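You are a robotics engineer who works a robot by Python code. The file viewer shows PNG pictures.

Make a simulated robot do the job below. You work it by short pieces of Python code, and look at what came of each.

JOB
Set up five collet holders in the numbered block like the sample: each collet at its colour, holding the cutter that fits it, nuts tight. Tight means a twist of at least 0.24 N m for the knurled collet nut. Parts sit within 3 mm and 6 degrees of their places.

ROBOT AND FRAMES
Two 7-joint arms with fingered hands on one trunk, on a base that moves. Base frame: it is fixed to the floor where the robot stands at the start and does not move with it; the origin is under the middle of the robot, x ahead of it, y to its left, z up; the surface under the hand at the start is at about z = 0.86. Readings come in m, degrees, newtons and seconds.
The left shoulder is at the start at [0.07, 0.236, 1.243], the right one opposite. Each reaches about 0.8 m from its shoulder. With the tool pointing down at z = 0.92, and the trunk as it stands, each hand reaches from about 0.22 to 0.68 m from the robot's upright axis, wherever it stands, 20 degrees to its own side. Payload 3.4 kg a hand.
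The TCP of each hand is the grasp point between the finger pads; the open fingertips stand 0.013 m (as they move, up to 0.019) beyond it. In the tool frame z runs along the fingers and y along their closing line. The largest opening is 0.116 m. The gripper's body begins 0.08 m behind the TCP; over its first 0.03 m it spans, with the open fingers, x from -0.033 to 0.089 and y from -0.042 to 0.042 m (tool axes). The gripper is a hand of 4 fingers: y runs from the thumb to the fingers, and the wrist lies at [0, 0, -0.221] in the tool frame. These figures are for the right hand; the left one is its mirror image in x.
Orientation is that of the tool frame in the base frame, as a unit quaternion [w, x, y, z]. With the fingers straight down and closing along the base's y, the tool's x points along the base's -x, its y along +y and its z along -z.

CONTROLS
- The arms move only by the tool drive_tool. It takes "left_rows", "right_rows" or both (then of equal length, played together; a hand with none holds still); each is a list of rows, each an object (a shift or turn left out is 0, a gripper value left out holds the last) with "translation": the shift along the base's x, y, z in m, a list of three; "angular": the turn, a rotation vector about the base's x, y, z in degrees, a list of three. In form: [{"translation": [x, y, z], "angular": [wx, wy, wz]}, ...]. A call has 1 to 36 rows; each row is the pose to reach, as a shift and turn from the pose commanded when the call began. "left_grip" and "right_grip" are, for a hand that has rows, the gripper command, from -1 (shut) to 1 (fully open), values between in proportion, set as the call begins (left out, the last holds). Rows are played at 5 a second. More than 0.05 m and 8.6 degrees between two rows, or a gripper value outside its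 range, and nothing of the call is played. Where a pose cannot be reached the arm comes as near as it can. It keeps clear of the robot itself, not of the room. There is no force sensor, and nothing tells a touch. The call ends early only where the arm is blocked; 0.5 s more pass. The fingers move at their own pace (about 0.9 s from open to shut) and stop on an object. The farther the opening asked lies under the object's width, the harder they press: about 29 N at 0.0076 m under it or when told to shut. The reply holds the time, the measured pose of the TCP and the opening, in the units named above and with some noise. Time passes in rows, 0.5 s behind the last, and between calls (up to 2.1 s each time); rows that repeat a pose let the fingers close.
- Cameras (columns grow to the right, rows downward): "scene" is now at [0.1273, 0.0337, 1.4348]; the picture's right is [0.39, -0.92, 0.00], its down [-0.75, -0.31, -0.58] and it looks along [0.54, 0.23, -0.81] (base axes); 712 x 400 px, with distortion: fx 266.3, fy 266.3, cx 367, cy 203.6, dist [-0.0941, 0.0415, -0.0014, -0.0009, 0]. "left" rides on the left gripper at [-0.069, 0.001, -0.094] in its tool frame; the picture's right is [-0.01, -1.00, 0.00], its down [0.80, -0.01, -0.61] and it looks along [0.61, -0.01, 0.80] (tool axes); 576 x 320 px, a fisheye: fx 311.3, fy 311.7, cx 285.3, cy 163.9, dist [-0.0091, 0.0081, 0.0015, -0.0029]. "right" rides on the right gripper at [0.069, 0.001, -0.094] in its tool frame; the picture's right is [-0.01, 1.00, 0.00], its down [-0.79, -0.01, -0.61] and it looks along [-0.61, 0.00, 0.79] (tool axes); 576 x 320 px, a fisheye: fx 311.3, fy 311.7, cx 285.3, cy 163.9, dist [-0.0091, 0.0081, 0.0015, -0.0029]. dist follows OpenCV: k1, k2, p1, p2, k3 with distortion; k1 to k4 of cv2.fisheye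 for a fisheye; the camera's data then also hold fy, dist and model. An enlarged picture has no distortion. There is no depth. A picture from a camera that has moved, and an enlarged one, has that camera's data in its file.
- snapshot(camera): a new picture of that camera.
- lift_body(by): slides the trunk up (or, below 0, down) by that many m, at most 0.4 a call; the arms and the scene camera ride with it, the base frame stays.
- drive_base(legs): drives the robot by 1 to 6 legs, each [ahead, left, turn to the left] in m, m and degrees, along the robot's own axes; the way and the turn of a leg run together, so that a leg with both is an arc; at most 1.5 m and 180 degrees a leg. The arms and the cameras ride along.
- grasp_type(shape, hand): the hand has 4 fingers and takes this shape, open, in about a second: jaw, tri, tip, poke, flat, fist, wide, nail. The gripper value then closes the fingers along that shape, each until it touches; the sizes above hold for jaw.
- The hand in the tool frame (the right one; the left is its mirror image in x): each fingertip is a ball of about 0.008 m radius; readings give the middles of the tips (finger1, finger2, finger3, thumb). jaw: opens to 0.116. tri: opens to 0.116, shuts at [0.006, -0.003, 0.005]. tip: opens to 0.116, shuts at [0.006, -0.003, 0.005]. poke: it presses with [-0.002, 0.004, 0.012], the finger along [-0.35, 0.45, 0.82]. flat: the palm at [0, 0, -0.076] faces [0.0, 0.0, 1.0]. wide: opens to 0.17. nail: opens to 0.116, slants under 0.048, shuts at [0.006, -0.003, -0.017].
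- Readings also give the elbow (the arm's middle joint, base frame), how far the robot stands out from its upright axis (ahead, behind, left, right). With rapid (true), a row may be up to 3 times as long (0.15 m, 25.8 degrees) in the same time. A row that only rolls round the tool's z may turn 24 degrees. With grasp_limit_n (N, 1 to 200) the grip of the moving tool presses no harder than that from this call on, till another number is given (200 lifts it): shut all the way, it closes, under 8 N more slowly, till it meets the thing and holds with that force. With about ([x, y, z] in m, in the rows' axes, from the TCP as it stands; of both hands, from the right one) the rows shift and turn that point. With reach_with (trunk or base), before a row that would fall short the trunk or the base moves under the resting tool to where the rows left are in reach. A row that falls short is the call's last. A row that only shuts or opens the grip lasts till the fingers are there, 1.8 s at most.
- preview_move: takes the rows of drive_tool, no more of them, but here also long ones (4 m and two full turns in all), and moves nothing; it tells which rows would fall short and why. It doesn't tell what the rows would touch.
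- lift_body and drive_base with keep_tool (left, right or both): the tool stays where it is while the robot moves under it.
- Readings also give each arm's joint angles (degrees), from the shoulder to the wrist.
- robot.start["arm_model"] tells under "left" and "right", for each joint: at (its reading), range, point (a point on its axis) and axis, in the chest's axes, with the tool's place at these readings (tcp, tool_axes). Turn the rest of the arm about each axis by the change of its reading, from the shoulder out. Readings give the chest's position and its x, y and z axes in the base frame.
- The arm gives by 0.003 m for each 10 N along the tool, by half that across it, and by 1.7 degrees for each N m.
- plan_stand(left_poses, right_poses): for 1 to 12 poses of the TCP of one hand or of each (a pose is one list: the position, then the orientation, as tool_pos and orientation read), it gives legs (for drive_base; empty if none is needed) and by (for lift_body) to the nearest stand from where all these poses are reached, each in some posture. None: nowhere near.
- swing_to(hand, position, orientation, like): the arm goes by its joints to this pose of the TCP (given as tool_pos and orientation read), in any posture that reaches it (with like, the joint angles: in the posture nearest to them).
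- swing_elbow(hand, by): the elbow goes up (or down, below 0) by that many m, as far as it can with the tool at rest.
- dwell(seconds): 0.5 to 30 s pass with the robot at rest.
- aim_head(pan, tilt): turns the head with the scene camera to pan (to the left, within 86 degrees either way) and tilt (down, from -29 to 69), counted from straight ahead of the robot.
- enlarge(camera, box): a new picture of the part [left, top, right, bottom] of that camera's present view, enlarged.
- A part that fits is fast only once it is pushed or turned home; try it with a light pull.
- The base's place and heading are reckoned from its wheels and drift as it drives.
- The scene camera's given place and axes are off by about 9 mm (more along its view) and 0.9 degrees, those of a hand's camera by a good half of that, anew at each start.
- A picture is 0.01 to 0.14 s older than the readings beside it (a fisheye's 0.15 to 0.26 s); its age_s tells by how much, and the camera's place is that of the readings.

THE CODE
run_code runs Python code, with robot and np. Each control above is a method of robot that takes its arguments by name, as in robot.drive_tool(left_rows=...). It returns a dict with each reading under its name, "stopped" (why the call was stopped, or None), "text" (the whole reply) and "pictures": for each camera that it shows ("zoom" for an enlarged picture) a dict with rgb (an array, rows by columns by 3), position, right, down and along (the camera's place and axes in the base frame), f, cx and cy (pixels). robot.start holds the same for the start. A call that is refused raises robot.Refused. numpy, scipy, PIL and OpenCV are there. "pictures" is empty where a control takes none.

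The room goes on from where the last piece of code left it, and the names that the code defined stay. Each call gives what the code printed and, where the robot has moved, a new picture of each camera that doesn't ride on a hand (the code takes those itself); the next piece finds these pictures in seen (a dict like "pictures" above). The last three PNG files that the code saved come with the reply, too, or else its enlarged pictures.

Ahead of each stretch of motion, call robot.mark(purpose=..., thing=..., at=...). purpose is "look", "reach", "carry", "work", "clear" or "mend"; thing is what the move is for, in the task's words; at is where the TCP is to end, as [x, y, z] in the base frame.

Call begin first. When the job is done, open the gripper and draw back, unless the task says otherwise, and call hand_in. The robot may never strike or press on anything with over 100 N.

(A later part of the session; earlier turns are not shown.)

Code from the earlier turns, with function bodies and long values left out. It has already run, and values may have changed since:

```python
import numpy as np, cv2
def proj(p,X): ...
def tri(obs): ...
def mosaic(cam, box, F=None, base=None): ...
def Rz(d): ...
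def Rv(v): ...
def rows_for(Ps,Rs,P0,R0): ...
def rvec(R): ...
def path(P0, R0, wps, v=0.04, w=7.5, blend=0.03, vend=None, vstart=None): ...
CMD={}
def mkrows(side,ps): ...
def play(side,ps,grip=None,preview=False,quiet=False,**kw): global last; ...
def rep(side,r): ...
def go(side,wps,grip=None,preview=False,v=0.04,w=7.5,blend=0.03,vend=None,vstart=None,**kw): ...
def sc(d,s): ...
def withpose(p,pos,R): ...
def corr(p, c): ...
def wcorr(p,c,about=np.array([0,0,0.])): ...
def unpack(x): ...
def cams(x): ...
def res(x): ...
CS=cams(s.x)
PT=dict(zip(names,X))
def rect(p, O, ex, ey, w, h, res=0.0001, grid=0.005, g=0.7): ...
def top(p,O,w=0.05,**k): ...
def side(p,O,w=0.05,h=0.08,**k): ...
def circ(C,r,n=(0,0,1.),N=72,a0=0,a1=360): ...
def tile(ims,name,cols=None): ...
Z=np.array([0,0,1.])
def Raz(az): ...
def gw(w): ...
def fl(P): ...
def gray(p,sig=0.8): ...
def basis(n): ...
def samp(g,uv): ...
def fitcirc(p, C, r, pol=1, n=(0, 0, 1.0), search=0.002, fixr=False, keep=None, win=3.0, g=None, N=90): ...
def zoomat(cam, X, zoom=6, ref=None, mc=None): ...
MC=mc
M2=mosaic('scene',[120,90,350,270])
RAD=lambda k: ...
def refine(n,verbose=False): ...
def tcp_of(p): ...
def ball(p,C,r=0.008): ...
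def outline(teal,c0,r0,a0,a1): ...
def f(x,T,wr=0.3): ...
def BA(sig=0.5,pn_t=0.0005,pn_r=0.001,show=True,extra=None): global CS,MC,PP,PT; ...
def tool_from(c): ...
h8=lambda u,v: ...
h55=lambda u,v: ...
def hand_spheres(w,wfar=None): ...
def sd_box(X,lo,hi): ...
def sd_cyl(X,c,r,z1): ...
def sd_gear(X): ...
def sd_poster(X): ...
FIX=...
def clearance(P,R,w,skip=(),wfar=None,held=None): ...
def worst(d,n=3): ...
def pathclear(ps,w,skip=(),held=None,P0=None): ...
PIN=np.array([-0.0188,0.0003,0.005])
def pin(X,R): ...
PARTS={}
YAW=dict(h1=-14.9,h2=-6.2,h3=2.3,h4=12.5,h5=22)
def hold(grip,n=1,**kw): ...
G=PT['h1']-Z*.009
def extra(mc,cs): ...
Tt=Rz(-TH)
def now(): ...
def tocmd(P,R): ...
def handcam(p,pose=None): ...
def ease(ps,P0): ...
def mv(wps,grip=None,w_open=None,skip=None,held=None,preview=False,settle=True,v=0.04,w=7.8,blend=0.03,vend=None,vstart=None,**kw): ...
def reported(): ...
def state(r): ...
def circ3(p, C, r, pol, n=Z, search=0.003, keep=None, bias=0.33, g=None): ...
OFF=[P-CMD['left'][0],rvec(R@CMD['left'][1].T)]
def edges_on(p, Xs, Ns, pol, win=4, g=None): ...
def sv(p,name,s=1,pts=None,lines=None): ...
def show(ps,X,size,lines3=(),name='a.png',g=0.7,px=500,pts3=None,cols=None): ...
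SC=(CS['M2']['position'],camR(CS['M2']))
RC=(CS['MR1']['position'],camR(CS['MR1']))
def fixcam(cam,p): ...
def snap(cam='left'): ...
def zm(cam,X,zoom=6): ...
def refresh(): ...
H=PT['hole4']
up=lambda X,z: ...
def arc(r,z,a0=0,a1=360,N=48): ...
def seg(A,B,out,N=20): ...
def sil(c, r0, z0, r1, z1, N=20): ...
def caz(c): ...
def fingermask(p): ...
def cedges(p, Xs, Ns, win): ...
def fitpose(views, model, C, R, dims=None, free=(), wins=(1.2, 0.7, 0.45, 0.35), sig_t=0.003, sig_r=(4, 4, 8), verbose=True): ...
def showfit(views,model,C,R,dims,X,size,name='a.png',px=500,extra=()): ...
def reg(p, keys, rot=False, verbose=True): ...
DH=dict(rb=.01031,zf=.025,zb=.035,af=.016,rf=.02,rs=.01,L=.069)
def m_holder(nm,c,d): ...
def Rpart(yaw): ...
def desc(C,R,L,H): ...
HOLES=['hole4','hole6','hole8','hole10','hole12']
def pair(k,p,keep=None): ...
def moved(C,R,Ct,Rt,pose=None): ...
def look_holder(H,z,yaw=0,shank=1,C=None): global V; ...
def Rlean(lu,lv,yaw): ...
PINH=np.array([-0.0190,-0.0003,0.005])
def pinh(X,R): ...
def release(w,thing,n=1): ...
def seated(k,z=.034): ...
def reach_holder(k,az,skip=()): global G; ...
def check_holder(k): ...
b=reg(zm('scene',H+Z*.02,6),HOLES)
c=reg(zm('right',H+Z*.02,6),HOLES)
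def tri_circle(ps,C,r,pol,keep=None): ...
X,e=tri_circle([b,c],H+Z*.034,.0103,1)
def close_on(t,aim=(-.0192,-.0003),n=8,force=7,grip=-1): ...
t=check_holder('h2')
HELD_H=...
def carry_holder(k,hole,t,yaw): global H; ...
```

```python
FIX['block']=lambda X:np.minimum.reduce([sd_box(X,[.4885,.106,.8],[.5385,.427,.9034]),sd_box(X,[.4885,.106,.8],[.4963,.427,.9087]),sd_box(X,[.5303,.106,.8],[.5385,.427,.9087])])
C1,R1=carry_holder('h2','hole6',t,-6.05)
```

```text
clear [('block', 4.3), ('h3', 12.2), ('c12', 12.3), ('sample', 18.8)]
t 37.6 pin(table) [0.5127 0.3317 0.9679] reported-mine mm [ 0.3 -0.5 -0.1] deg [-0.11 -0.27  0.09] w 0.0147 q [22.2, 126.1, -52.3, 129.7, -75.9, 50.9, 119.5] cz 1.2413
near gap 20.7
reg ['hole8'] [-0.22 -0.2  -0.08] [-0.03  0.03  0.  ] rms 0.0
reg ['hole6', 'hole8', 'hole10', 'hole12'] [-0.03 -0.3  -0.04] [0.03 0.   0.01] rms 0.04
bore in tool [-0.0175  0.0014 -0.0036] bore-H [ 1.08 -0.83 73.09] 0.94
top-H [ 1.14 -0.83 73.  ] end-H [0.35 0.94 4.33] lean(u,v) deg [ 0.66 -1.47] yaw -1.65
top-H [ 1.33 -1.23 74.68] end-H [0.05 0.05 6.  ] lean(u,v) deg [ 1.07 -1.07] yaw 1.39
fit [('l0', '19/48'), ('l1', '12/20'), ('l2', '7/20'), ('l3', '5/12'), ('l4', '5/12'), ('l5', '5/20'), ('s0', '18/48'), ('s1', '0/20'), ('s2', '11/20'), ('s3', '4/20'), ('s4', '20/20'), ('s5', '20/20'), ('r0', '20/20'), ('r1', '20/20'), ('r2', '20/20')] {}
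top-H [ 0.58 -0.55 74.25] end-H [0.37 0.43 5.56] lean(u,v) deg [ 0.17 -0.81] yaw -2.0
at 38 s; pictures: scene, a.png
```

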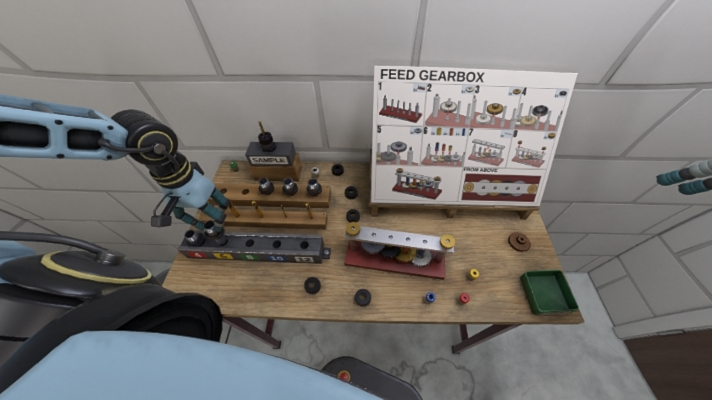

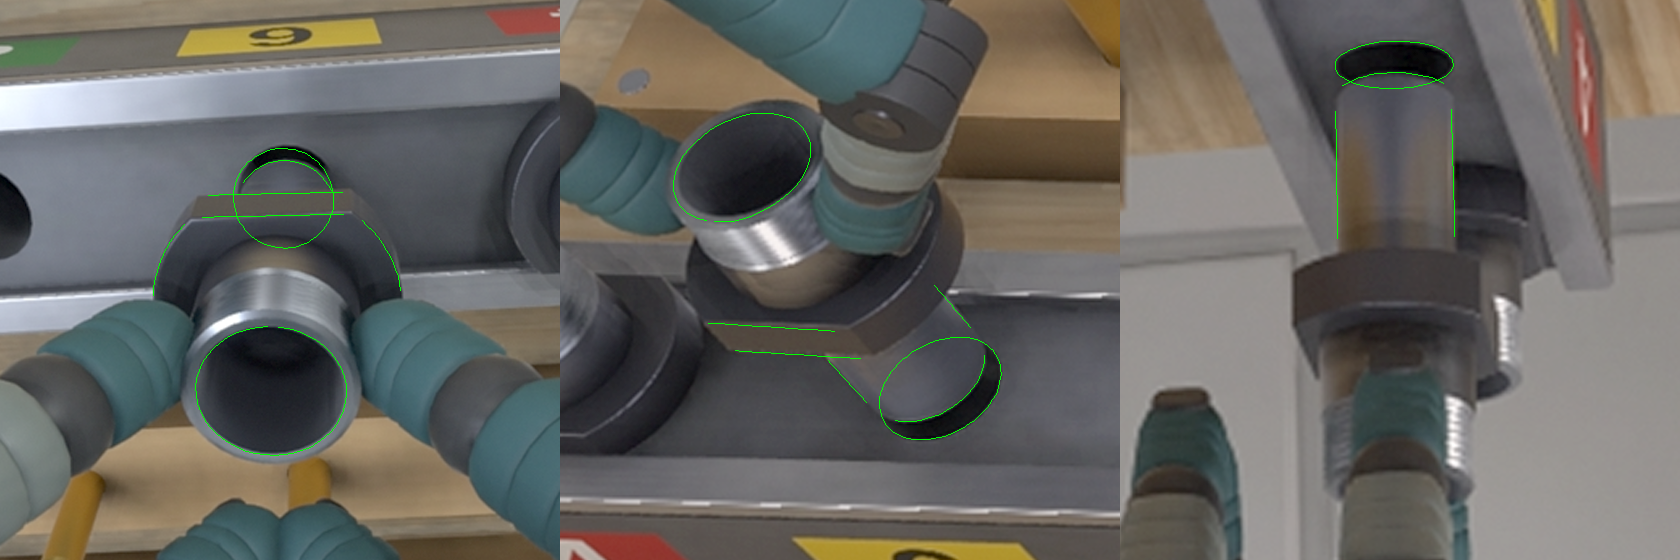

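```python
def bore_tool(t):
    P,R=now(); a=zm('left',P+R@t,3); C,e,f=circ3(a,P+R@t,.01031,1); return (C-P)@R,f
def insert_holder(end,lean,yaw,tb):
    Rn=Rlean(*lean,yaw); Cn=H+Tt.T@np.array(end)*.001+Rn[:,2]*.0687; p0=now()
    r=mv([moved(Cn,Rn,H+Z*(.0687+.002),Rpart(0)),moved(Cn,Rn,H+Z*(.0687-.006),Rpart(0))],v=0.005,w=3,blend=.001,vend=.003)
    t2,f=bore_tool(tb); print('bore in tool',t2,round(f,2))
    if f<.6 or t2[2]<tb[2]-.002: print('NOT IN'); return False
    P,R=now(); r=mv([(P-Z*(.0627-.034+.001),R)],v=0.01,vend=.003)
    t3,f=bore_tool(t2); print('bore in tool',t3,round(f,2))
    b=reg(zm('scene',H+Z*.02,6),HOLES,verbose=False); c=reg(zm('right',H+Z*.02,6),HOLES,verbose=False); a=zm('left',H+Z*.02,2.5)
    show([a,b,c],H+Z*.02,.07,[circ(H+Z*.034,.0103)],'a.png',px=400); return True
insert_holder((.2,.25,5.7),(.6,-1.1),-1.2,np.array([-.0175,.0014,-.0036]))
```

```text
t 38.9 pin(table) [0.5119 0.3326 0.9562] reported-mine mm [0.1 0.1 0.7] deg [-0.18 -0.16  0.13] w 0.0147 q [21.8, 125.3, -54.6, 129.3, -76.8, 48.0, 119.9] cz 1.2413
bore in tool [-0.0175  0.0014 -0.0038] 0.92
t 40.6 pin(table) [0.5119 0.3326 0.9265] reported-mine mm [-0.7 -0.7  1.5] deg [-0.07 -0.11  0.1 ] w 0.0147 q [18.1, 121.2, -55.5, 127.6, -82.0, 44.9, 123.1] cz 1.2414
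bore in tool [-0.0176  0.0011 -0.0044] 0.91
at 41 s; pictures: scene, a.png
```

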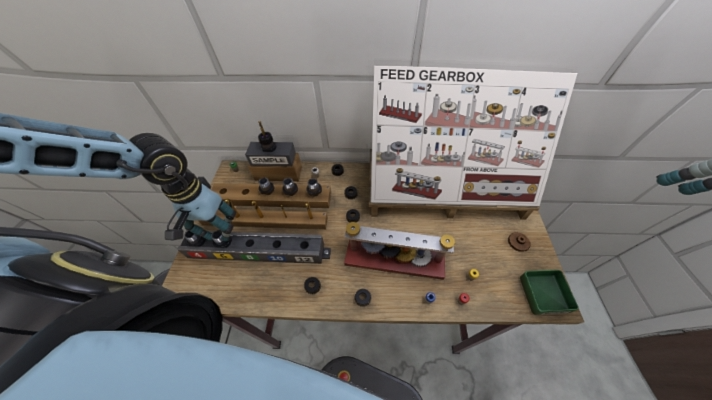

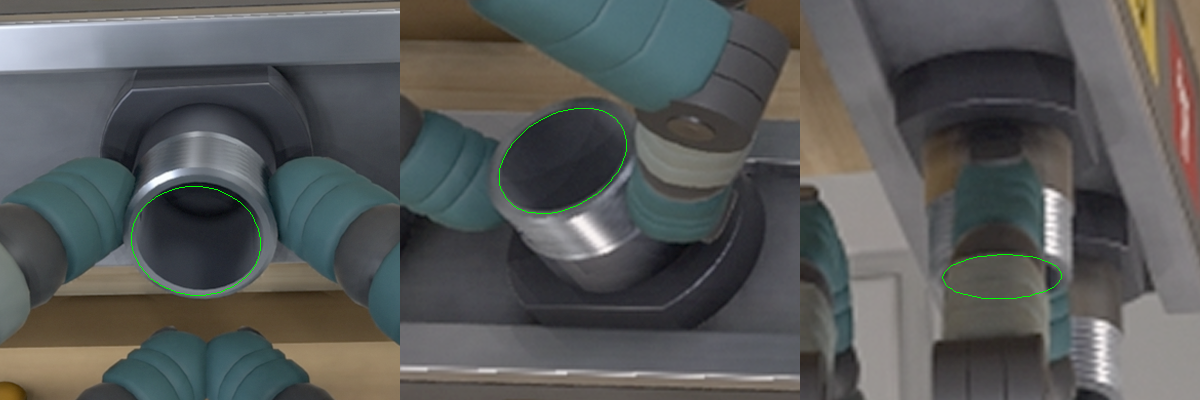

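```python
release(.034,'collet holder'); seated('hole6')
OFF[0]=OFF[0]+Tt.T@[.0005,-.0005,.0007]
t=reach_holder('h3',176)
r=close_on(t,aim=(-.0194,-.0002),n=6); t=check_holder('h3')
```

```text
released 41.7 0.0344
clear [('Hhole6', 3.7), ('h3', 4.4), ('h4', 5.6), ('Hhole4', 8.0)]
t 44.2 pin(table) [0.6753 0.2666 0.9261] reported-mine mm [-0.3 -1.  -0. ] deg [-0.16 -0.1   0.33] w 0.0345 q [24.8, 65.8, -23.5, 91.7, -111.6, 93.5, 118.9] cz 1.2431
bore-map [-0.72  0.07 -1.15] 0.15 0.93 in tool [-0.0197 -0.0003 -0.0034]
top-H [-0.7   0.07 -1.17] end-H [ -1.6    0.57 -69.86] lean(u,v) deg [ 0.75 -0.42] yaw 3.2
closed t 46.4 near gap 20.8 far gap -4.7 mid [-0.0187  0.0004  0.0043]
bore-map [-0.74 -2.04  0.06] 0.4 0.89 in tool [-0.0196  0.0018 -0.0046]
top-H [-0.92 -2.08  0.35] end-H [ -1.55   0.02 -68.31] lean(u,v) deg [ 0.53 -1.75] yaw 4.34
at 46 s; pictures: scene, a.png
```

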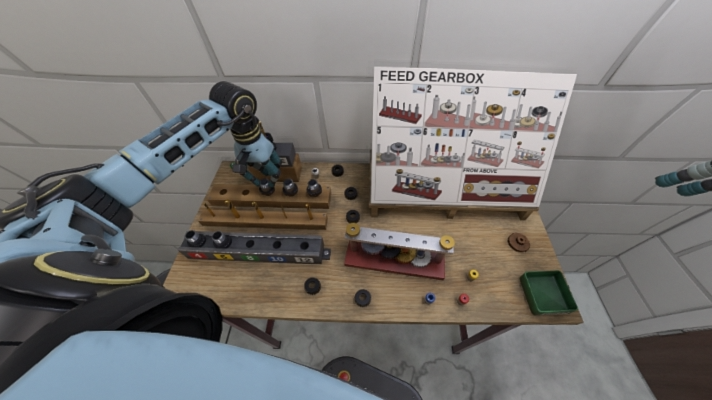

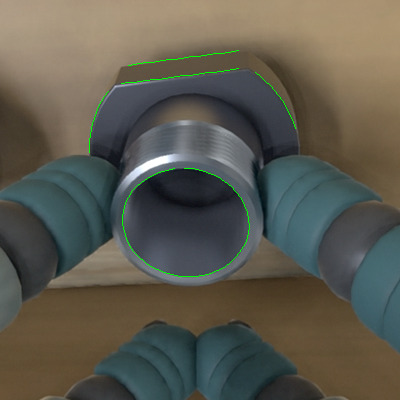

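```python
def carry_holder(k,hole,t,yaw,lean=(0,0)):
    global H
    H=PT[hole]; P,R=now(); C=P+R@t; Rp=Rlean(*lean,yaw); PARTS.pop(k,None)
    zc=max(1.022,max(PT['c%d'%d][2] for d in (4,6,8,10,12) if abs((Tt@(PT['c%d'%d]-H))[1])<.04)+.0687+.013)
    fin=moved(C,Rp,H+Z*.0737,Rpart(0))
    robot.mark(purpose='carry',thing='collet holder',at=fl(fin[0]-Z*.04))
    r=mv([moved(C,Rp,up(C,zc),Rp),moved(C,Rp,up(H,zc),Rpart(0)),fin],w_open=.02,skip=['rack','table'],held=HELD_H,v=0.033,blend=.02,vstart=.004,vend=.003)
    tp=np.array(r['left_fingertips']); print('near gap',round((tp[0,1]-tp[3,1]-.016)*1000,1))
    return look_holder(H,.0737)
C1,R1=carry_holder('h3','hole8',t,4.0,(0,-1.2))
```

```text
clear [('block', 3.9), ('h4', 11.2), ('sample', 11.3), ('c10', 11.9)]
t 49.3 pin(table) [0.5139 0.2684 0.9675] reported-mine mm [-1.3 -0.6 -0.5] deg [-0.16 -0.18  0.04] w 0.0131 q [21.8, 116.7, -44.2, 134.0, -83.3, 57.9, 130.5] cz 1.2418
near gap 20.8
reg ['hole10'] [-0.12 -0.03 -0.03] [-0.01  0.02  0.  ] rms 0.0
reg ['hole8', 'hole10', 'hole12'] [-0.06 -0.01  0.01] [0.01 0.   0.01] rms 0.02
bore in tool [-0.0195  0.0019 -0.0044] bore-H [ 0.07 -0.12 73.5 ] 0.94
top-H [ 0.22 -0.16 73.23] end-H [0.08 0.32 4.54] lean(u,v) deg [ 0.12 -0.4 ] yaw 0.05
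top-H [-0.67 -0.04 73.5 ] end-H [-1.07  0.22  4.8 ] lean(u,v) deg [ 0.33 -0.22] yaw 0.39
fit [('l0', '46/48'), ('l1', '10/20'), ('l2', '5/20'), ('l3', '10/12'), ('l4', '12/12'), ('l5', '10/20'), ('s0', '9/48'), ('s1', '13/20'), ('s2', '0/20'), ('s3', '14/20'), ('s4', '19/20'), ('s5', '20/20'), ('r0', '12/20'), ('r1', '20/20'), ('r2', '8/20')] {}
top-H [ 0.12 -0.12 73.35] end-H [-1.12  0.44  4.66] lean(u,v) deg [ 1.04 -0.46] yaw -0.46
at 49 s; pictures: scene, a.png
```

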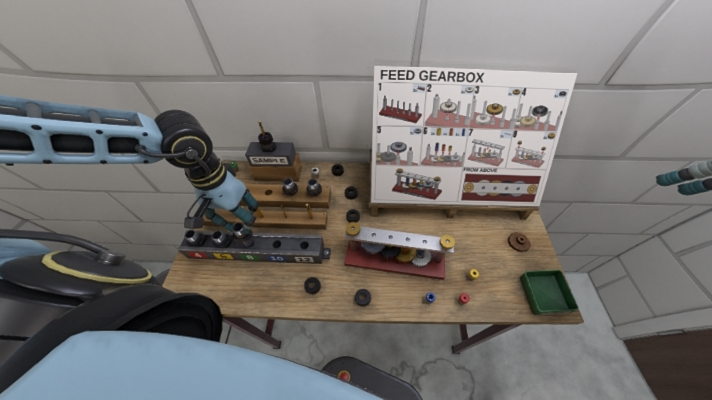

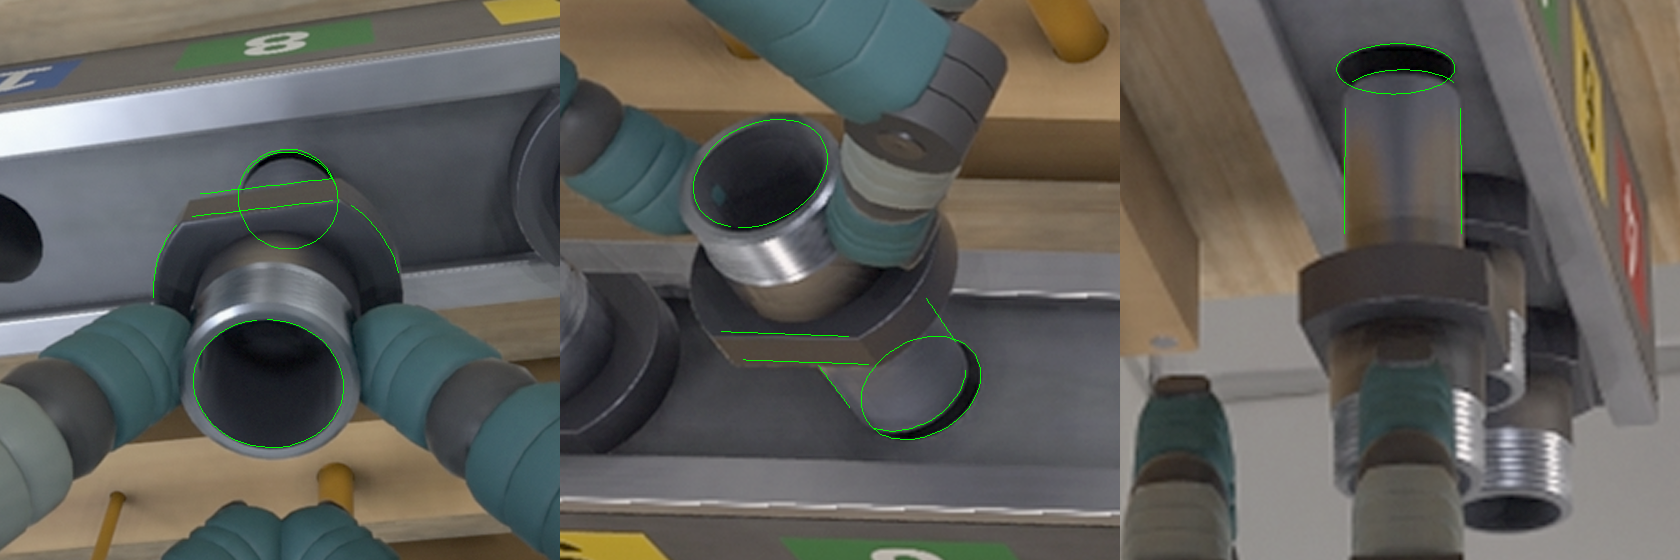

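```python
insert_holder((-1.07,.25,4.8),(.4,-.3),0,np.array([-.0195,.0019,-.0044]))
```

```text
t 50.4 pin(table) [0.5145 0.2685 0.9567] reported-mine mm [0.1 0.9 0.4] deg [ 0.08  0.09 -0.02] w 0.0131 q [20.4, 115.3, -44.5, 133.2, -85.2, 57.1, 131.3] cz 1.2418
bore in tool [-0.0195  0.0019 -0.0044] 0.94
t 52.1 pin(table) [0.5145 0.2685 0.927 ] reported-mine mm [-1.1  0.3  1.5] deg [ 0.06 -0.22 -0.08] w 0.0131 q [17.0, 111.6, -46.3, 132.0, -91.6, 54.2, 134.1] cz 1.2419
bore in tool [-0.0194  0.0019 -0.0047] 0.88
at 52 s; pictures: scene, a.png
```

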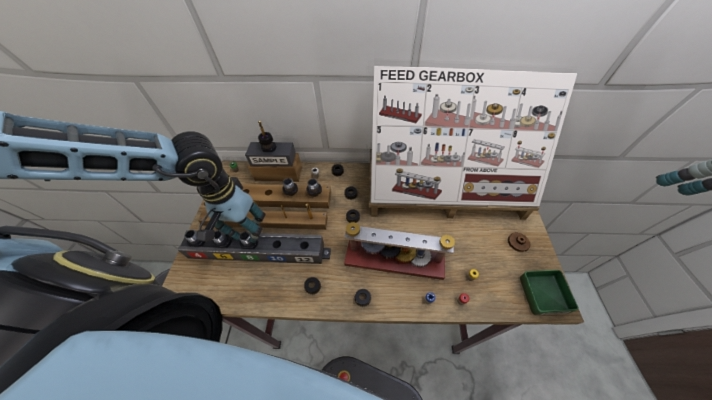

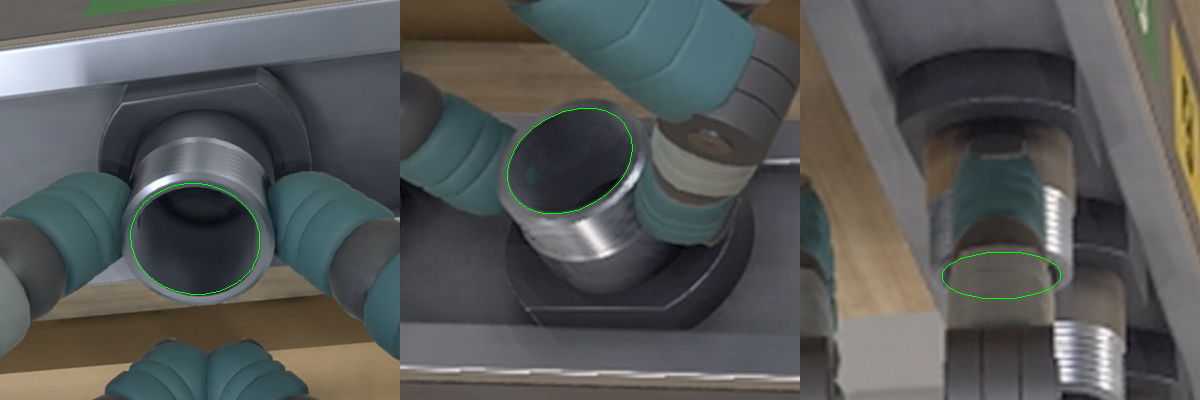

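```python
release(.034,'collet holder'); seated('hole8')
t=reach_holder('h4',178)
r=close_on(t,aim=(-.0194,.0003),n=6); t=check_holder('h4')
```

```text
released 53.2 0.0341
clear [('Hhole8', 3.0), ('h4', 4.4), ('h5', 5.5), ('Hhole6', 8.1)]
t 55.7 pin(table) [0.6754 0.2025 0.9262] reported-mine mm [-1.1  0.  -0.7] deg [-0.06 -0.08  0.11] w 0.0342 q [34.3, 59.2, -32.5, 93.0, -114.7, 96.5, 128.7] cz 1.2432
bore-map [-0.06 -0.17 -0.5 ] 0.14 1.0 in tool [-0.0191 -0.0001 -0.004 ]
top-H [ 0.02 -0.17 -0.6 ] end-H [ -0.53  -0.28 -69.3 ] lean(u,v) deg [0.46 0.09] yaw 12.15
closed t 57.9 near gap 20.6 far gap -3.2 mid [-0.0189  0.0006  0.0042]
bore-map [ 0.59 -1.21  0.71] 0.26 0.96 in tool [-0.0187  0.0013 -0.0052]
top-H [ 0.62 -1.22  0.7 ] end-H [ -0.11   0.04 -67.99] lean(u,v) deg [ 0.6  -1.05] yaw 12.18
at 58 s; pictures: scene, a.png
```

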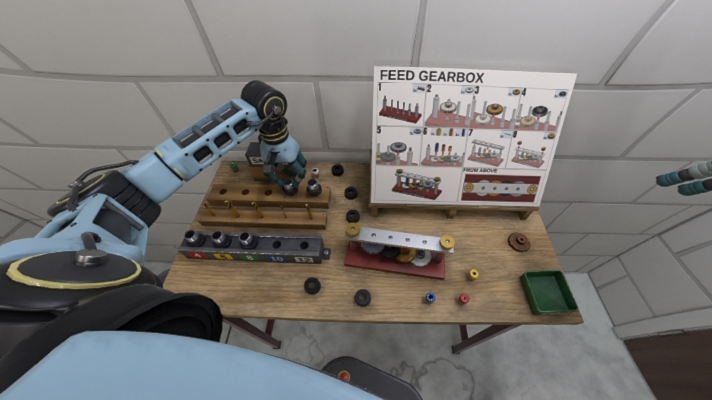

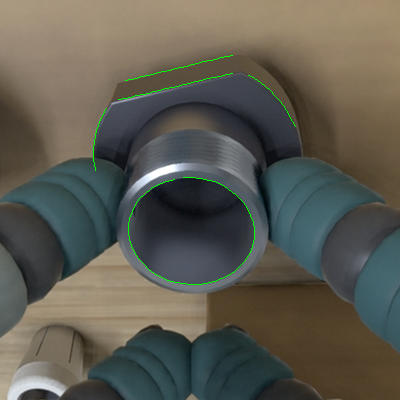

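```python
C1,R1=carry_holder('h4','hole10',t,12.2,(0.3,-1.1))
```

```text
clear [('block', 3.3), ('h5', 11.3), ('sample', 12.4), ('c4', 17.7)]
t 61.0 pin(table) [0.5131 0.204  0.9669] reported-mine mm [-0.9 -0.4 -0.5] deg [-0.19 -0.24  0.29] w 0.0147 q [21.1, 98.0, -34.8, 135.8, -94.1, 73.8, 140.3] cz 1.2437
near gap 20.6
reg ['hole12'] [0.19 0.08 0.04] [ 0.01 -0.02 -0.  ] rms 0.0
reg ['hole12'] [-0.14  0.05  0.01] [0.01 0.01 0.02] rms 0.0
bore in tool [-0.0179  0.0013 -0.0039] bore-H [ 0.84 -0.2  72.43] 1.0
top-H [ 0.8  -0.18 72.55] end-H [-1.16 -0.04  3.88] lean(u,v) deg [ 1.63 -0.12] yaw 2.35
top-H [ 0.34 -0.74 73.23] end-H [-1.1  -1.09  4.55] lean(u,v) deg [1.2 0.3] yaw 1.93
fit [('l0', '48/48'), ('l1', '8/20'), ('l2', '7/20'), ('l3', '6/12'), ('l4', '1/12'), ('l5', '10/20'), ('s0', '36/48'), ('s1', '7/20'), ('s2', '18/20'), ('s3', '1/20'), ('s4', '12/20'), ('s5', '17/20'), ('r0', '14/20'), ('r1', '20/20'), ('r2', '17/20')] {}
top-H [ 0.74 -0.2  72.65] end-H [-1.   -0.7   3.98] lean(u,v) deg [1.45 0.41] yaw 2.3
at 61 s; pictures: scene, a.png
```

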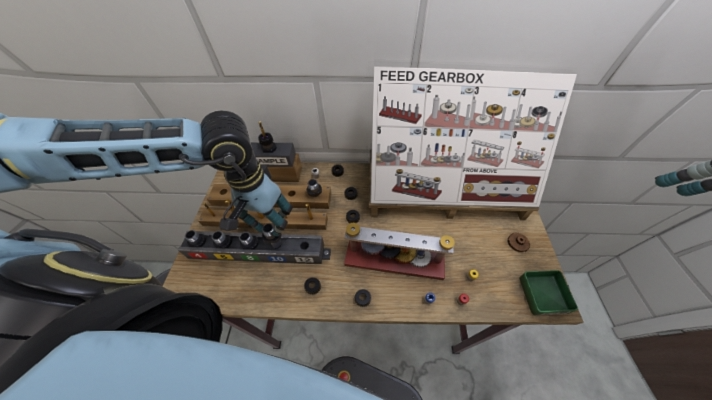

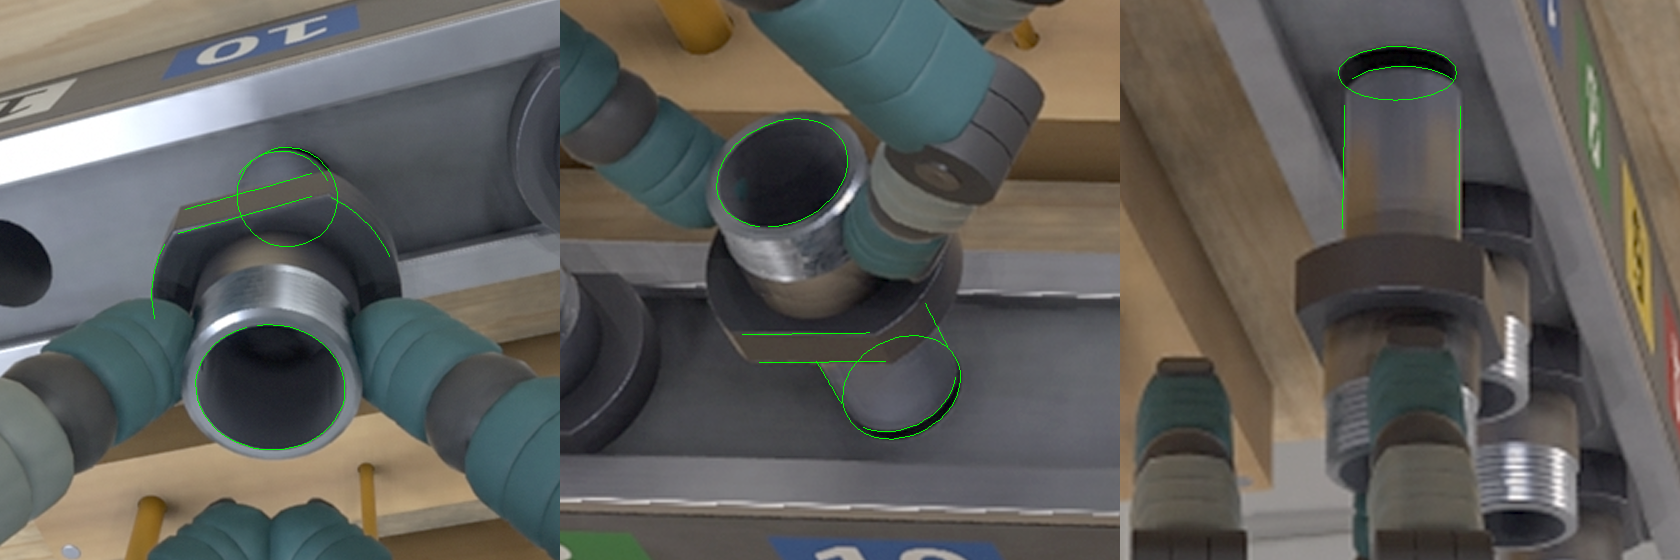

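```python
insert_holder((-1.05,-.9,4.4),(1.2,.3),2.1,np.array([-.0179,.0013,-.0039]))
```

```text
t 62.2 pin(table) [0.513  0.2046 0.9565] reported-mine mm [ 0.7  0.2 -0.4] deg [ 0.02 -0.13  0.44] w 0.0147 q [19.9, 97.4, -35.7, 136.4, -97.4, 72.9, 139.8] cz 1.2437
bore in tool [-0.0182  0.0012 -0.0046] 1.0
t 63.7 pin(table) [0.513  0.2046 0.9268] reported-mine mm [-0.5 -0.5 -0.4] deg [ 0.14 -0.09  0.46] w 0.0147 q [16.9, 93.9, -38.0, 134.5, -103.3, 71.1, 140.7] cz 1.2438
bore in tool [-0.0183  0.0011 -0.0048] 1.0
at 64 s; pictures: scene, a.png
```

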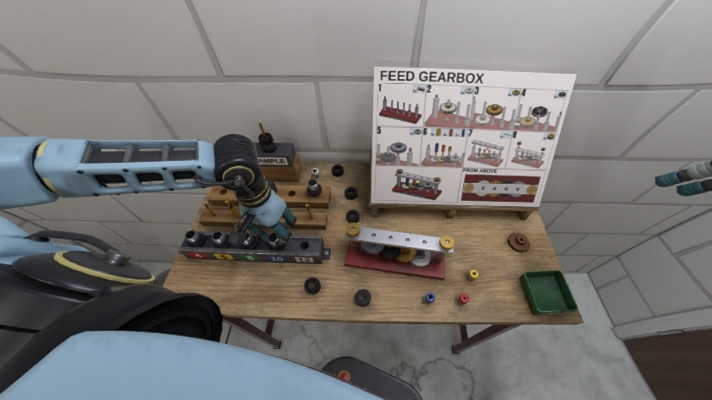

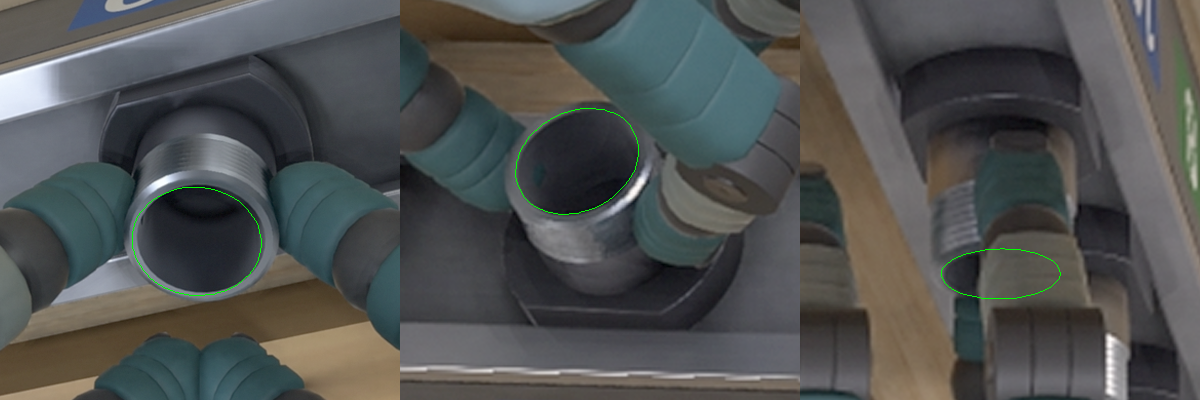

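```python
release(.034,'collet holder'); seated('hole10')
t=reach_holder('h5',184)
SZ0=corr(M2,MC['scene'])['position'][2]
def fixcam(cam,p):
    if cam=='left': return handcam(p)
    if cam=='right': return withpose(p,*RC)
    return withpose(p,SC[0]+Z*(corr(p,MC['scene'])['position'][2]-SZ0),SC[1])
LM=['hole12','scr1','scr2','scr3','nutA','nutB']
RAD=lambda k:(0.0103,1) if k[0]=='h' else (0.0168,1) if k.startswith('nut') else (0.003,0) if k.startswith('scr') else None
def bigview(cam):
    if cam=='scene': return fixcam(cam,mosaic('scene',[175,195,345,300]))
    return fixcam(cam,mosaic('right',[235,150,330,250]))
b=reg(bigview('scene'),LM); c=reg(bigview('right'),LM)
for n_ in (4,6,8,10):
    X,e=tri_circle([b,c],PT['hole%d'%n_]+Z*.034,.0103,1); print(n_,np.round(Tt@(X-PT['hole%d'%n_])*1000,2),np.round(np.array(e)*1000,2)); PT['hh%d'%n_]=X
r=close_on(t,aim=(-.0194,.0003),n=6); t=check_holder('h5')
```

```text
released 65.0 0.0342
clear [('Hhole10', 3.1), ('h5', 4.4), ('Hhole8', 10.0), ('block', 18.5)]
t 67.7 pin(table) [0.6754 0.1383 0.9262] reported-mine mm [-0.9  0.2 -1.5] deg [-0.19 -0.13  0.11] w 0.0342 q [41.3, 51.1, -39.2, 91.6, -118.1, 98.6, 140.8] cz 1.2437
bore-map [0.39 0.42 0.37] 0.1 1.0 in tool [-0.0186 -0.0007 -0.0049]
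top-H [0.46 0.43 0.25] end-H [ -0.12   0.34 -68.45] lean(u,v) deg [0.49 0.07] yaw 20.96
reg ['hole12', 'scr1', 'scr2', 'nutA'] [ 0.71 -0.19 -0.35] [-0.03  0.02 -0.01] rms 0.18
reg ['hole12', 'scr1', 'scr3'] [-3.34  3.78  1.14] [-0.21  0.   -0.33] rms 0.61
4 [ 2.01  1.99 31.32] [0.57 0.57]
6 [ 1.85  1.48 31.88] [0.44 0.44]
8 [ 1.24  0.76 32.52] [0.33 0.33]
10 [ 0.5   0.36 33.15] [0.23 0.23]
closed t 69.6 near gap 21.0 far gap -4.5 mid [-0.0191  0.0003  0.0047]
bore-map [0.31 0.25 0.79] 0.11 0.98 in tool [-0.0195  0.0005 -0.0053]
top-H [0.36 0.25 0.73] end-H [ -0.26   0.34 -67.97] lean(u,v) deg [ 0.52 -0.07] yaw 20.8
at 70 s; pictures: scene, a.png
```

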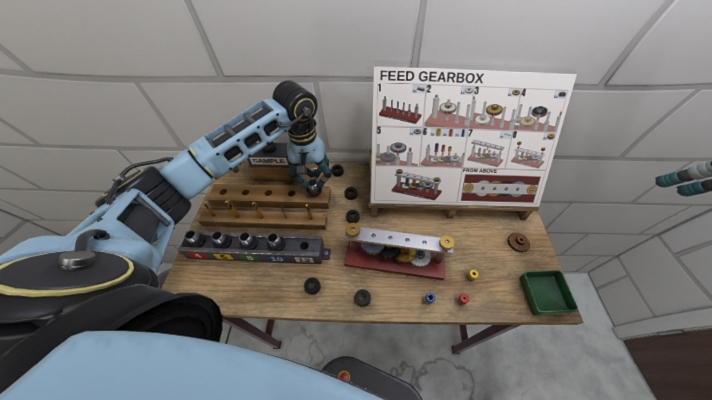

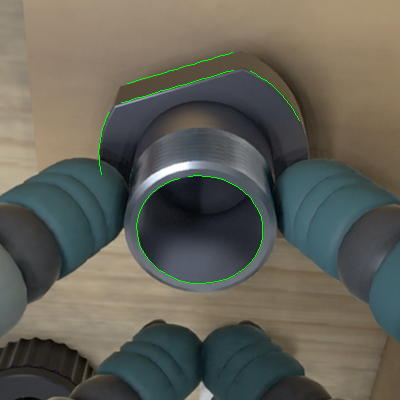

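```python
c=reg(withpose(c,*RC),['hole12','scr1'])
for n_ in (4,6,8,10):
    X,e=tri_circle([b,c],PT['hole%d'%n_]+Z*.034,.0103,1); print(n_,np.round(Tt@(X-PT['hole%d'%n_])*1000,2),np.round(np.array(e)*1000,2)); PT['hh%d'%n_]=X
HOLES=['hole12','hh10','hh8','hh6','hh4']
C1,R1=carry_holder('h5','hole12',t,21.0,(0.1,-.1))
```

```text
reg ['hole12', 'scr1'] [-0.21 -0.42  0.1 ] [0.   0.   0.01] rms 0.09
4 [ 0.17 -0.15 33.73] [0.11 0.11]
6 [ 0.44  0.11 33.7 ] [0.06 0.06]
8 [ 0.23 -0.03 33.79] [0.05 0.05]
10 [-0.1   0.   33.87] [0.04 0.04]
clear [('block', 3.2), ('c8', 11.2), ('sample', 22.3), ('Hhole10', 32.7)]
t 72.8 pin(table) [0.5136 0.139  0.9668] reported-mine mm [-0.4  0.   0.4] deg [-0.04 -0.35 -0.08] w 0.0127 q [33.6, 73.4, -41.6, 133.7, -104.9, 94.2, 147.9] cz 1.2445
near gap 19.3
reg ['hh10', 'hh8'] [ 0.11 -0.19 -0.04] [-0.03 -0.   -0.02] rms 0.02
reg ['hh6', 'hh4'] [-0.11  0.11  0.02] [-0.    0.    0.01] rms 0.07
bore in tool [-0.0192  0.0008 -0.0046] bore-H [ 0.22 -0.38 73.02] 1.0
top-H [ 0.11 -0.37 73.14] end-H [-0.03  1.11  4.46] lean(u,v) deg [ 0.11 -1.23] yaw -0.36
top-H [-0.26 -0.92 73.04] end-H [-0.09  0.56  4.36] lean(u,v) deg [-0.14 -1.23] yaw -1.4
fit [('l0', '48/48'), ('l1', '20/20'), ('l2', '19/20'), ('l3', '8/12'), ('l4', '0/12'), ('l5', '9/20'), ('s0', '13/48'), ('s1', '20/20'), ('s2', '0/20'), ('s3', '5/20'), ('s4', '15/20'), ('s5', '20/20'), ('r0', '15/20'), ('r1', '20/20'), ('r2', '10/20')] {}
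top-H [ 0.27 -0.44 72.81] end-H [-0.13  0.64  4.12] lean(u,v) deg [ 0.33 -0.9 ] yaw -0.55
at 73 s; pictures: scene, a.png
```

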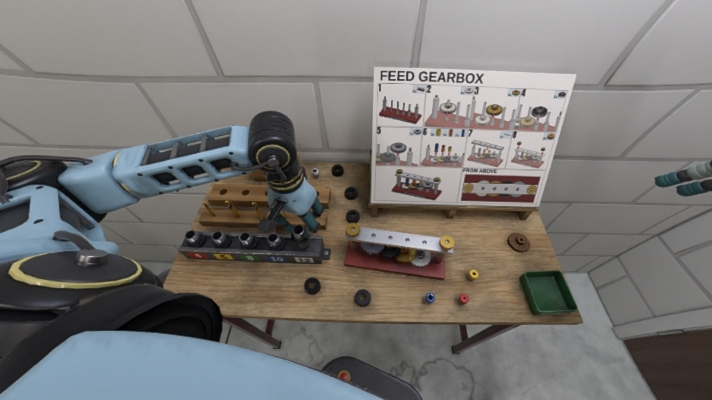

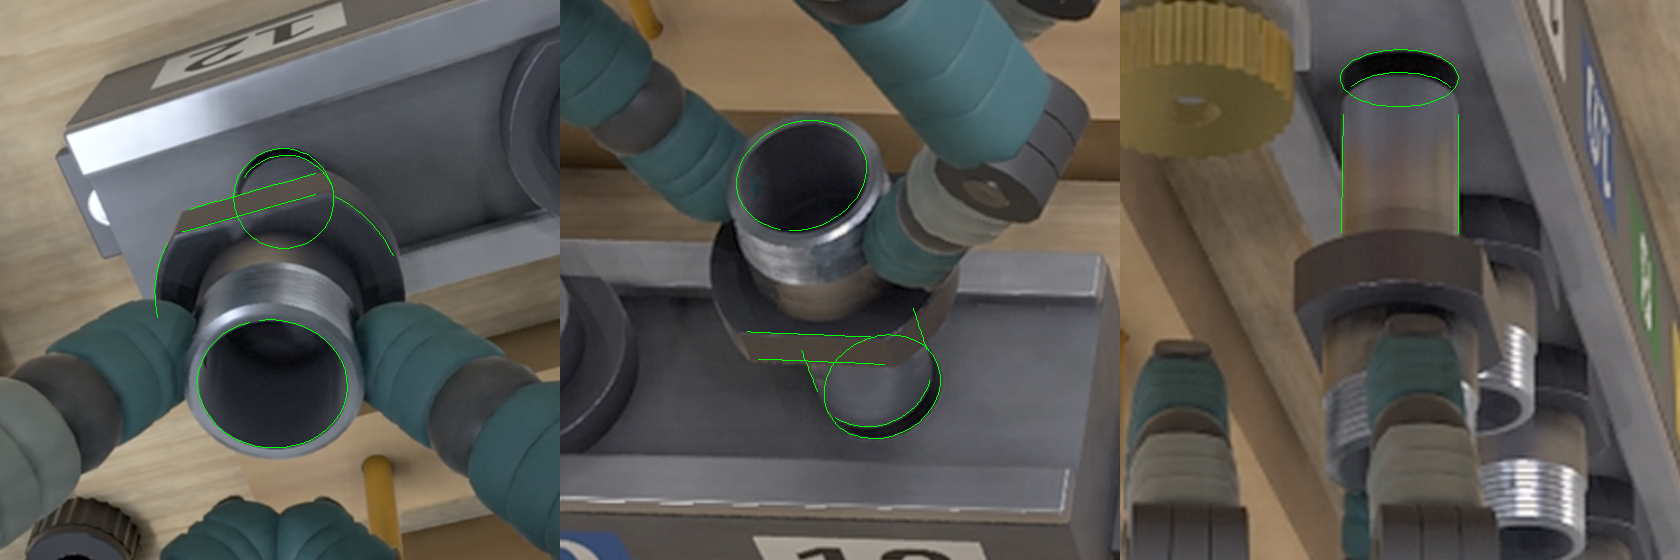

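```python
insert_holder((-.1,.6,4.3),(0,-1.1),-.7,np.array([-.0192,.0008,-.0046]))
```

```text
t 74.0 pin(table) [0.5137 0.1395 0.9565] reported-mine mm [-1.  -0.3 -0.4] deg [ 0.15 -0.35  0.23] w 0.0131 q [31.7, 74.6, -42.0, 133.4, -105.9, 91.1, 148.1] cz 1.2445
bore in tool [-0.0193  0.0007 -0.0048] 1.0
t 76.1 pin(table) [0.5137 0.1395 0.9268] reported-mine mm [-0.3 -0.3  0. ] deg [ 0.12 -0.34  0.23] w 0.0136 q [28.8, 73.5, -44.5, 131.6, -110.4, 87.7, 147.4] cz 1.2441
bore in tool [-0.0192  0.0004 -0.0053] 0.99
at 76 s; pictures: scene, a.png
```

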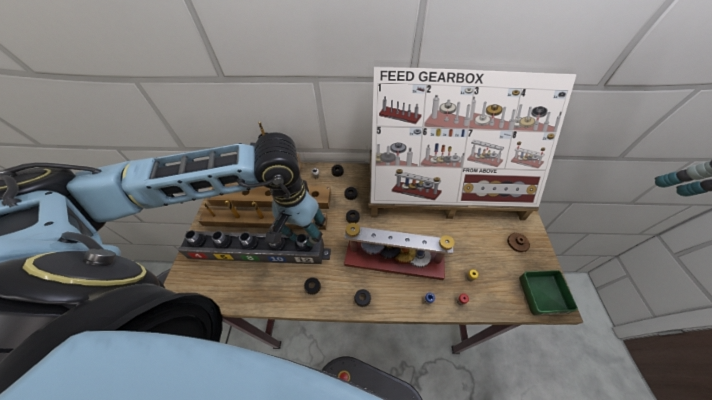

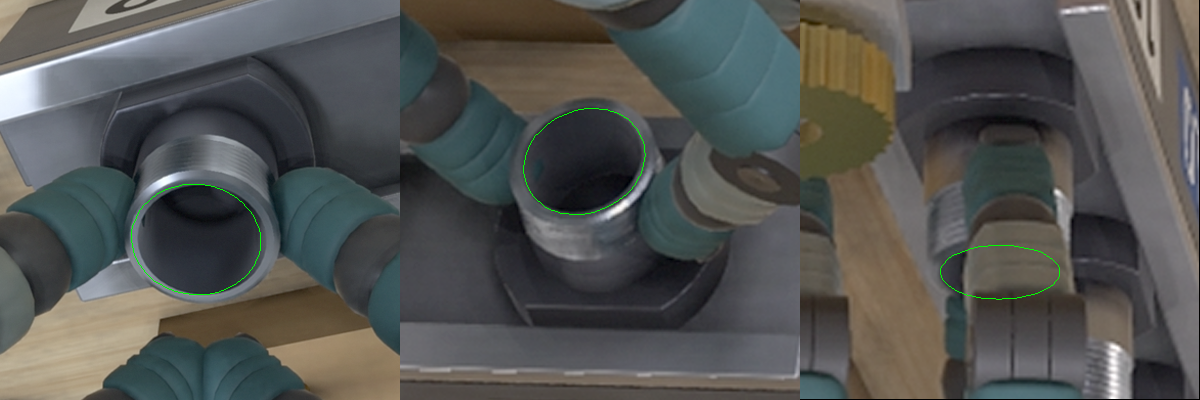

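```python
def wallimg(p,u,v=0.47,z=0.87,w=.2,h=.2): return rect(p,Tt.T@[u,v,z],-Tt[1],Z,w,h,res=.0005,grid=0)
ims=[]
for u in (.83,.85,.87):
    for n in ('M2','ML2','ML3'): 
        im=wallimg(CS[n],u); im[200,::4]=(255,0,0); im[::4,200]=(255,0,0); ims.append(im)
tile(ims,'a.png',3)
DC=dict(rh=.01,ch=.001,hh=.007,r1=.0095,r2=.0078,L=.030,rb=.004)
def m_collet(nm,c,d):
    az=caz(c); out=[arc(d['rb'],0,0,345,24)]
    out.append(arc(d['rh']-d['ch']*.4,-d['ch']*.3,az+115,az+245,16))
    out.append(arc(d['rh'],-d['hh'],az-65,az+65,16))
    out+=sil(c,d['rh'],-.002,d['rh'],-d['hh'],6)
    if d.get('body',1):
        out+=sil(c,d['r1'],-.014,d['r2']+(d['r1']-d['r2'])*.15,-.014-(d['L']-.014)*.85,12)
        out.append(arc(d['r2'],-d['L'],az-60,az+60,16))
    return out
ims=[]
for k,rb,vs in (('yellow',.004,('M0','M1','MR1','MR0')),('red',.003,('M0','M1','MR1')),('blue',.006,('M0','M1','MR1'))):
    Vc=[('s',CS[n]) for n in vs]
    C,R,d=fitpose(Vc,m_collet,PT[k]+Z*.001,Rpart(0),dict(DC,rb=rb),free=('rh','hh','r1','r2','L','rb'),wins=(1.2,.8,.5,.4),sig_r=(.01,.01,.01)); print(k,Tt@C,(C-PT[k])*1000); PT[k]=C
    ims+=showfit(Vc[1:3],m_collet,C,R,d,C-Z*.012,.04,None,px=300)
tile(ims,'b.png')
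```

```text
fit [('s0', '24/24'), ('s1', '6/16'), ('s2', '16/16'), ('s3', '6/6'), ('s4', '6/6'), ('s5', '12/12'), ('s6', '3/12'), ('s7', '6/16'), ('s0', '24/24'), ('s1', '14/16'), ('s2', '16/16'), ('s3', '6/6'), ('s4', '5/6'), ('s5', '1/12'), ('s6', '10/12'), ('s7', '12/16'), ('s0', '15/24'), ('s1', '16/16'), ('s2', '16/16'), ('s3', '6/6'), ('s4', '6/6'), ('s5', '8/12'), ('s6', '2/12'), ('s7', '16/16'), ('s0', '6/24'), ('s1', '0/16'), ('s2', '8/16'), ('s3', '0/6'), ('s4', '0/6'), ('s5', '9/12'), ('s6', '0/12'), ('s7', '6/16')] {'rh': np.float64(9.83), 'hh': np.float64(8.3), 'r1': np.float64(9.18), 'r2': np.float64(7.94), 'L': np.float64(28.41), 'rb': np.float64(3.98)}
yellow [ 0.4604 -0.2444  0.8898] [-0.1015 -0.0263  0.5638]
fit [('s0', '20/24'), ('s1', '16/16'), ('s2', '16/16'), ('s3', '6/6'), ('s4', '6/6'), ('s5', '12/12'), ('s6', '6/12'), ('s7', '4/16'), ('s0', '24/24'), ('s1', '16/16'), ('s2', '15/16'), ('s3', '6/6'), ('s4', '6/6'), ('s5', '6/12'), ('s6', '8/12'), ('s7', '9/16'), ('s0', '11/24'), ('s1', '16/16'), ('s2', '16/16'), ('s3', '6/6'), ('s4', '6/6'), ('s5', '7/12'), ('s6', '6/12'), ('s7', '14/16')] {'rh': np.float64(9.91), 'hh': np.float64(7.91), 'r1': np.float64(8.97), 'r2': np.float64(8.39), 'L': np.float64(27.44), 'rb': np.float64(2.73)}
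red [ 0.4055 -0.2128  0.8896] [-0.1695  0.0534  0.3876]
fit [('s0', '15/24'), ('s1', '16/16'), ('s2', '16/16'), ('s3', '5/6'), ('s4', '5/6'), ('s5', '11/12'), ('s6', '12/12'), ('s7', '0/16'), ('s0', '24/24'), ('s1', '16/16'), ('s2', '15/16'), ('s3', '6/6'), ('s4', '6/6'), ('s5', '9/12'), ('s6', '12/12'), ('s7', '6/16'), ('s0', '10/24'), ('s1', '16/16'), ('s2', '16/16'), ('s3', '6/6'), ('s4', '6/6'), ('s5', '10/12'), ('s6', '10/12'), ('s7', '14/16')] {'rh': np.float64(9.93), 'hh': np.float64(7.91), 'r1': np.float64(9.61), 'r2': np.float64(7.99), 'L': np.float64(27.96), 'rb': np.float64(5.7)}
blue [ 0.4069 -0.1407  0.8894] [-0.3976 -0.0186  0.2475]
at 76 s; pictures: a.png, b.png
```

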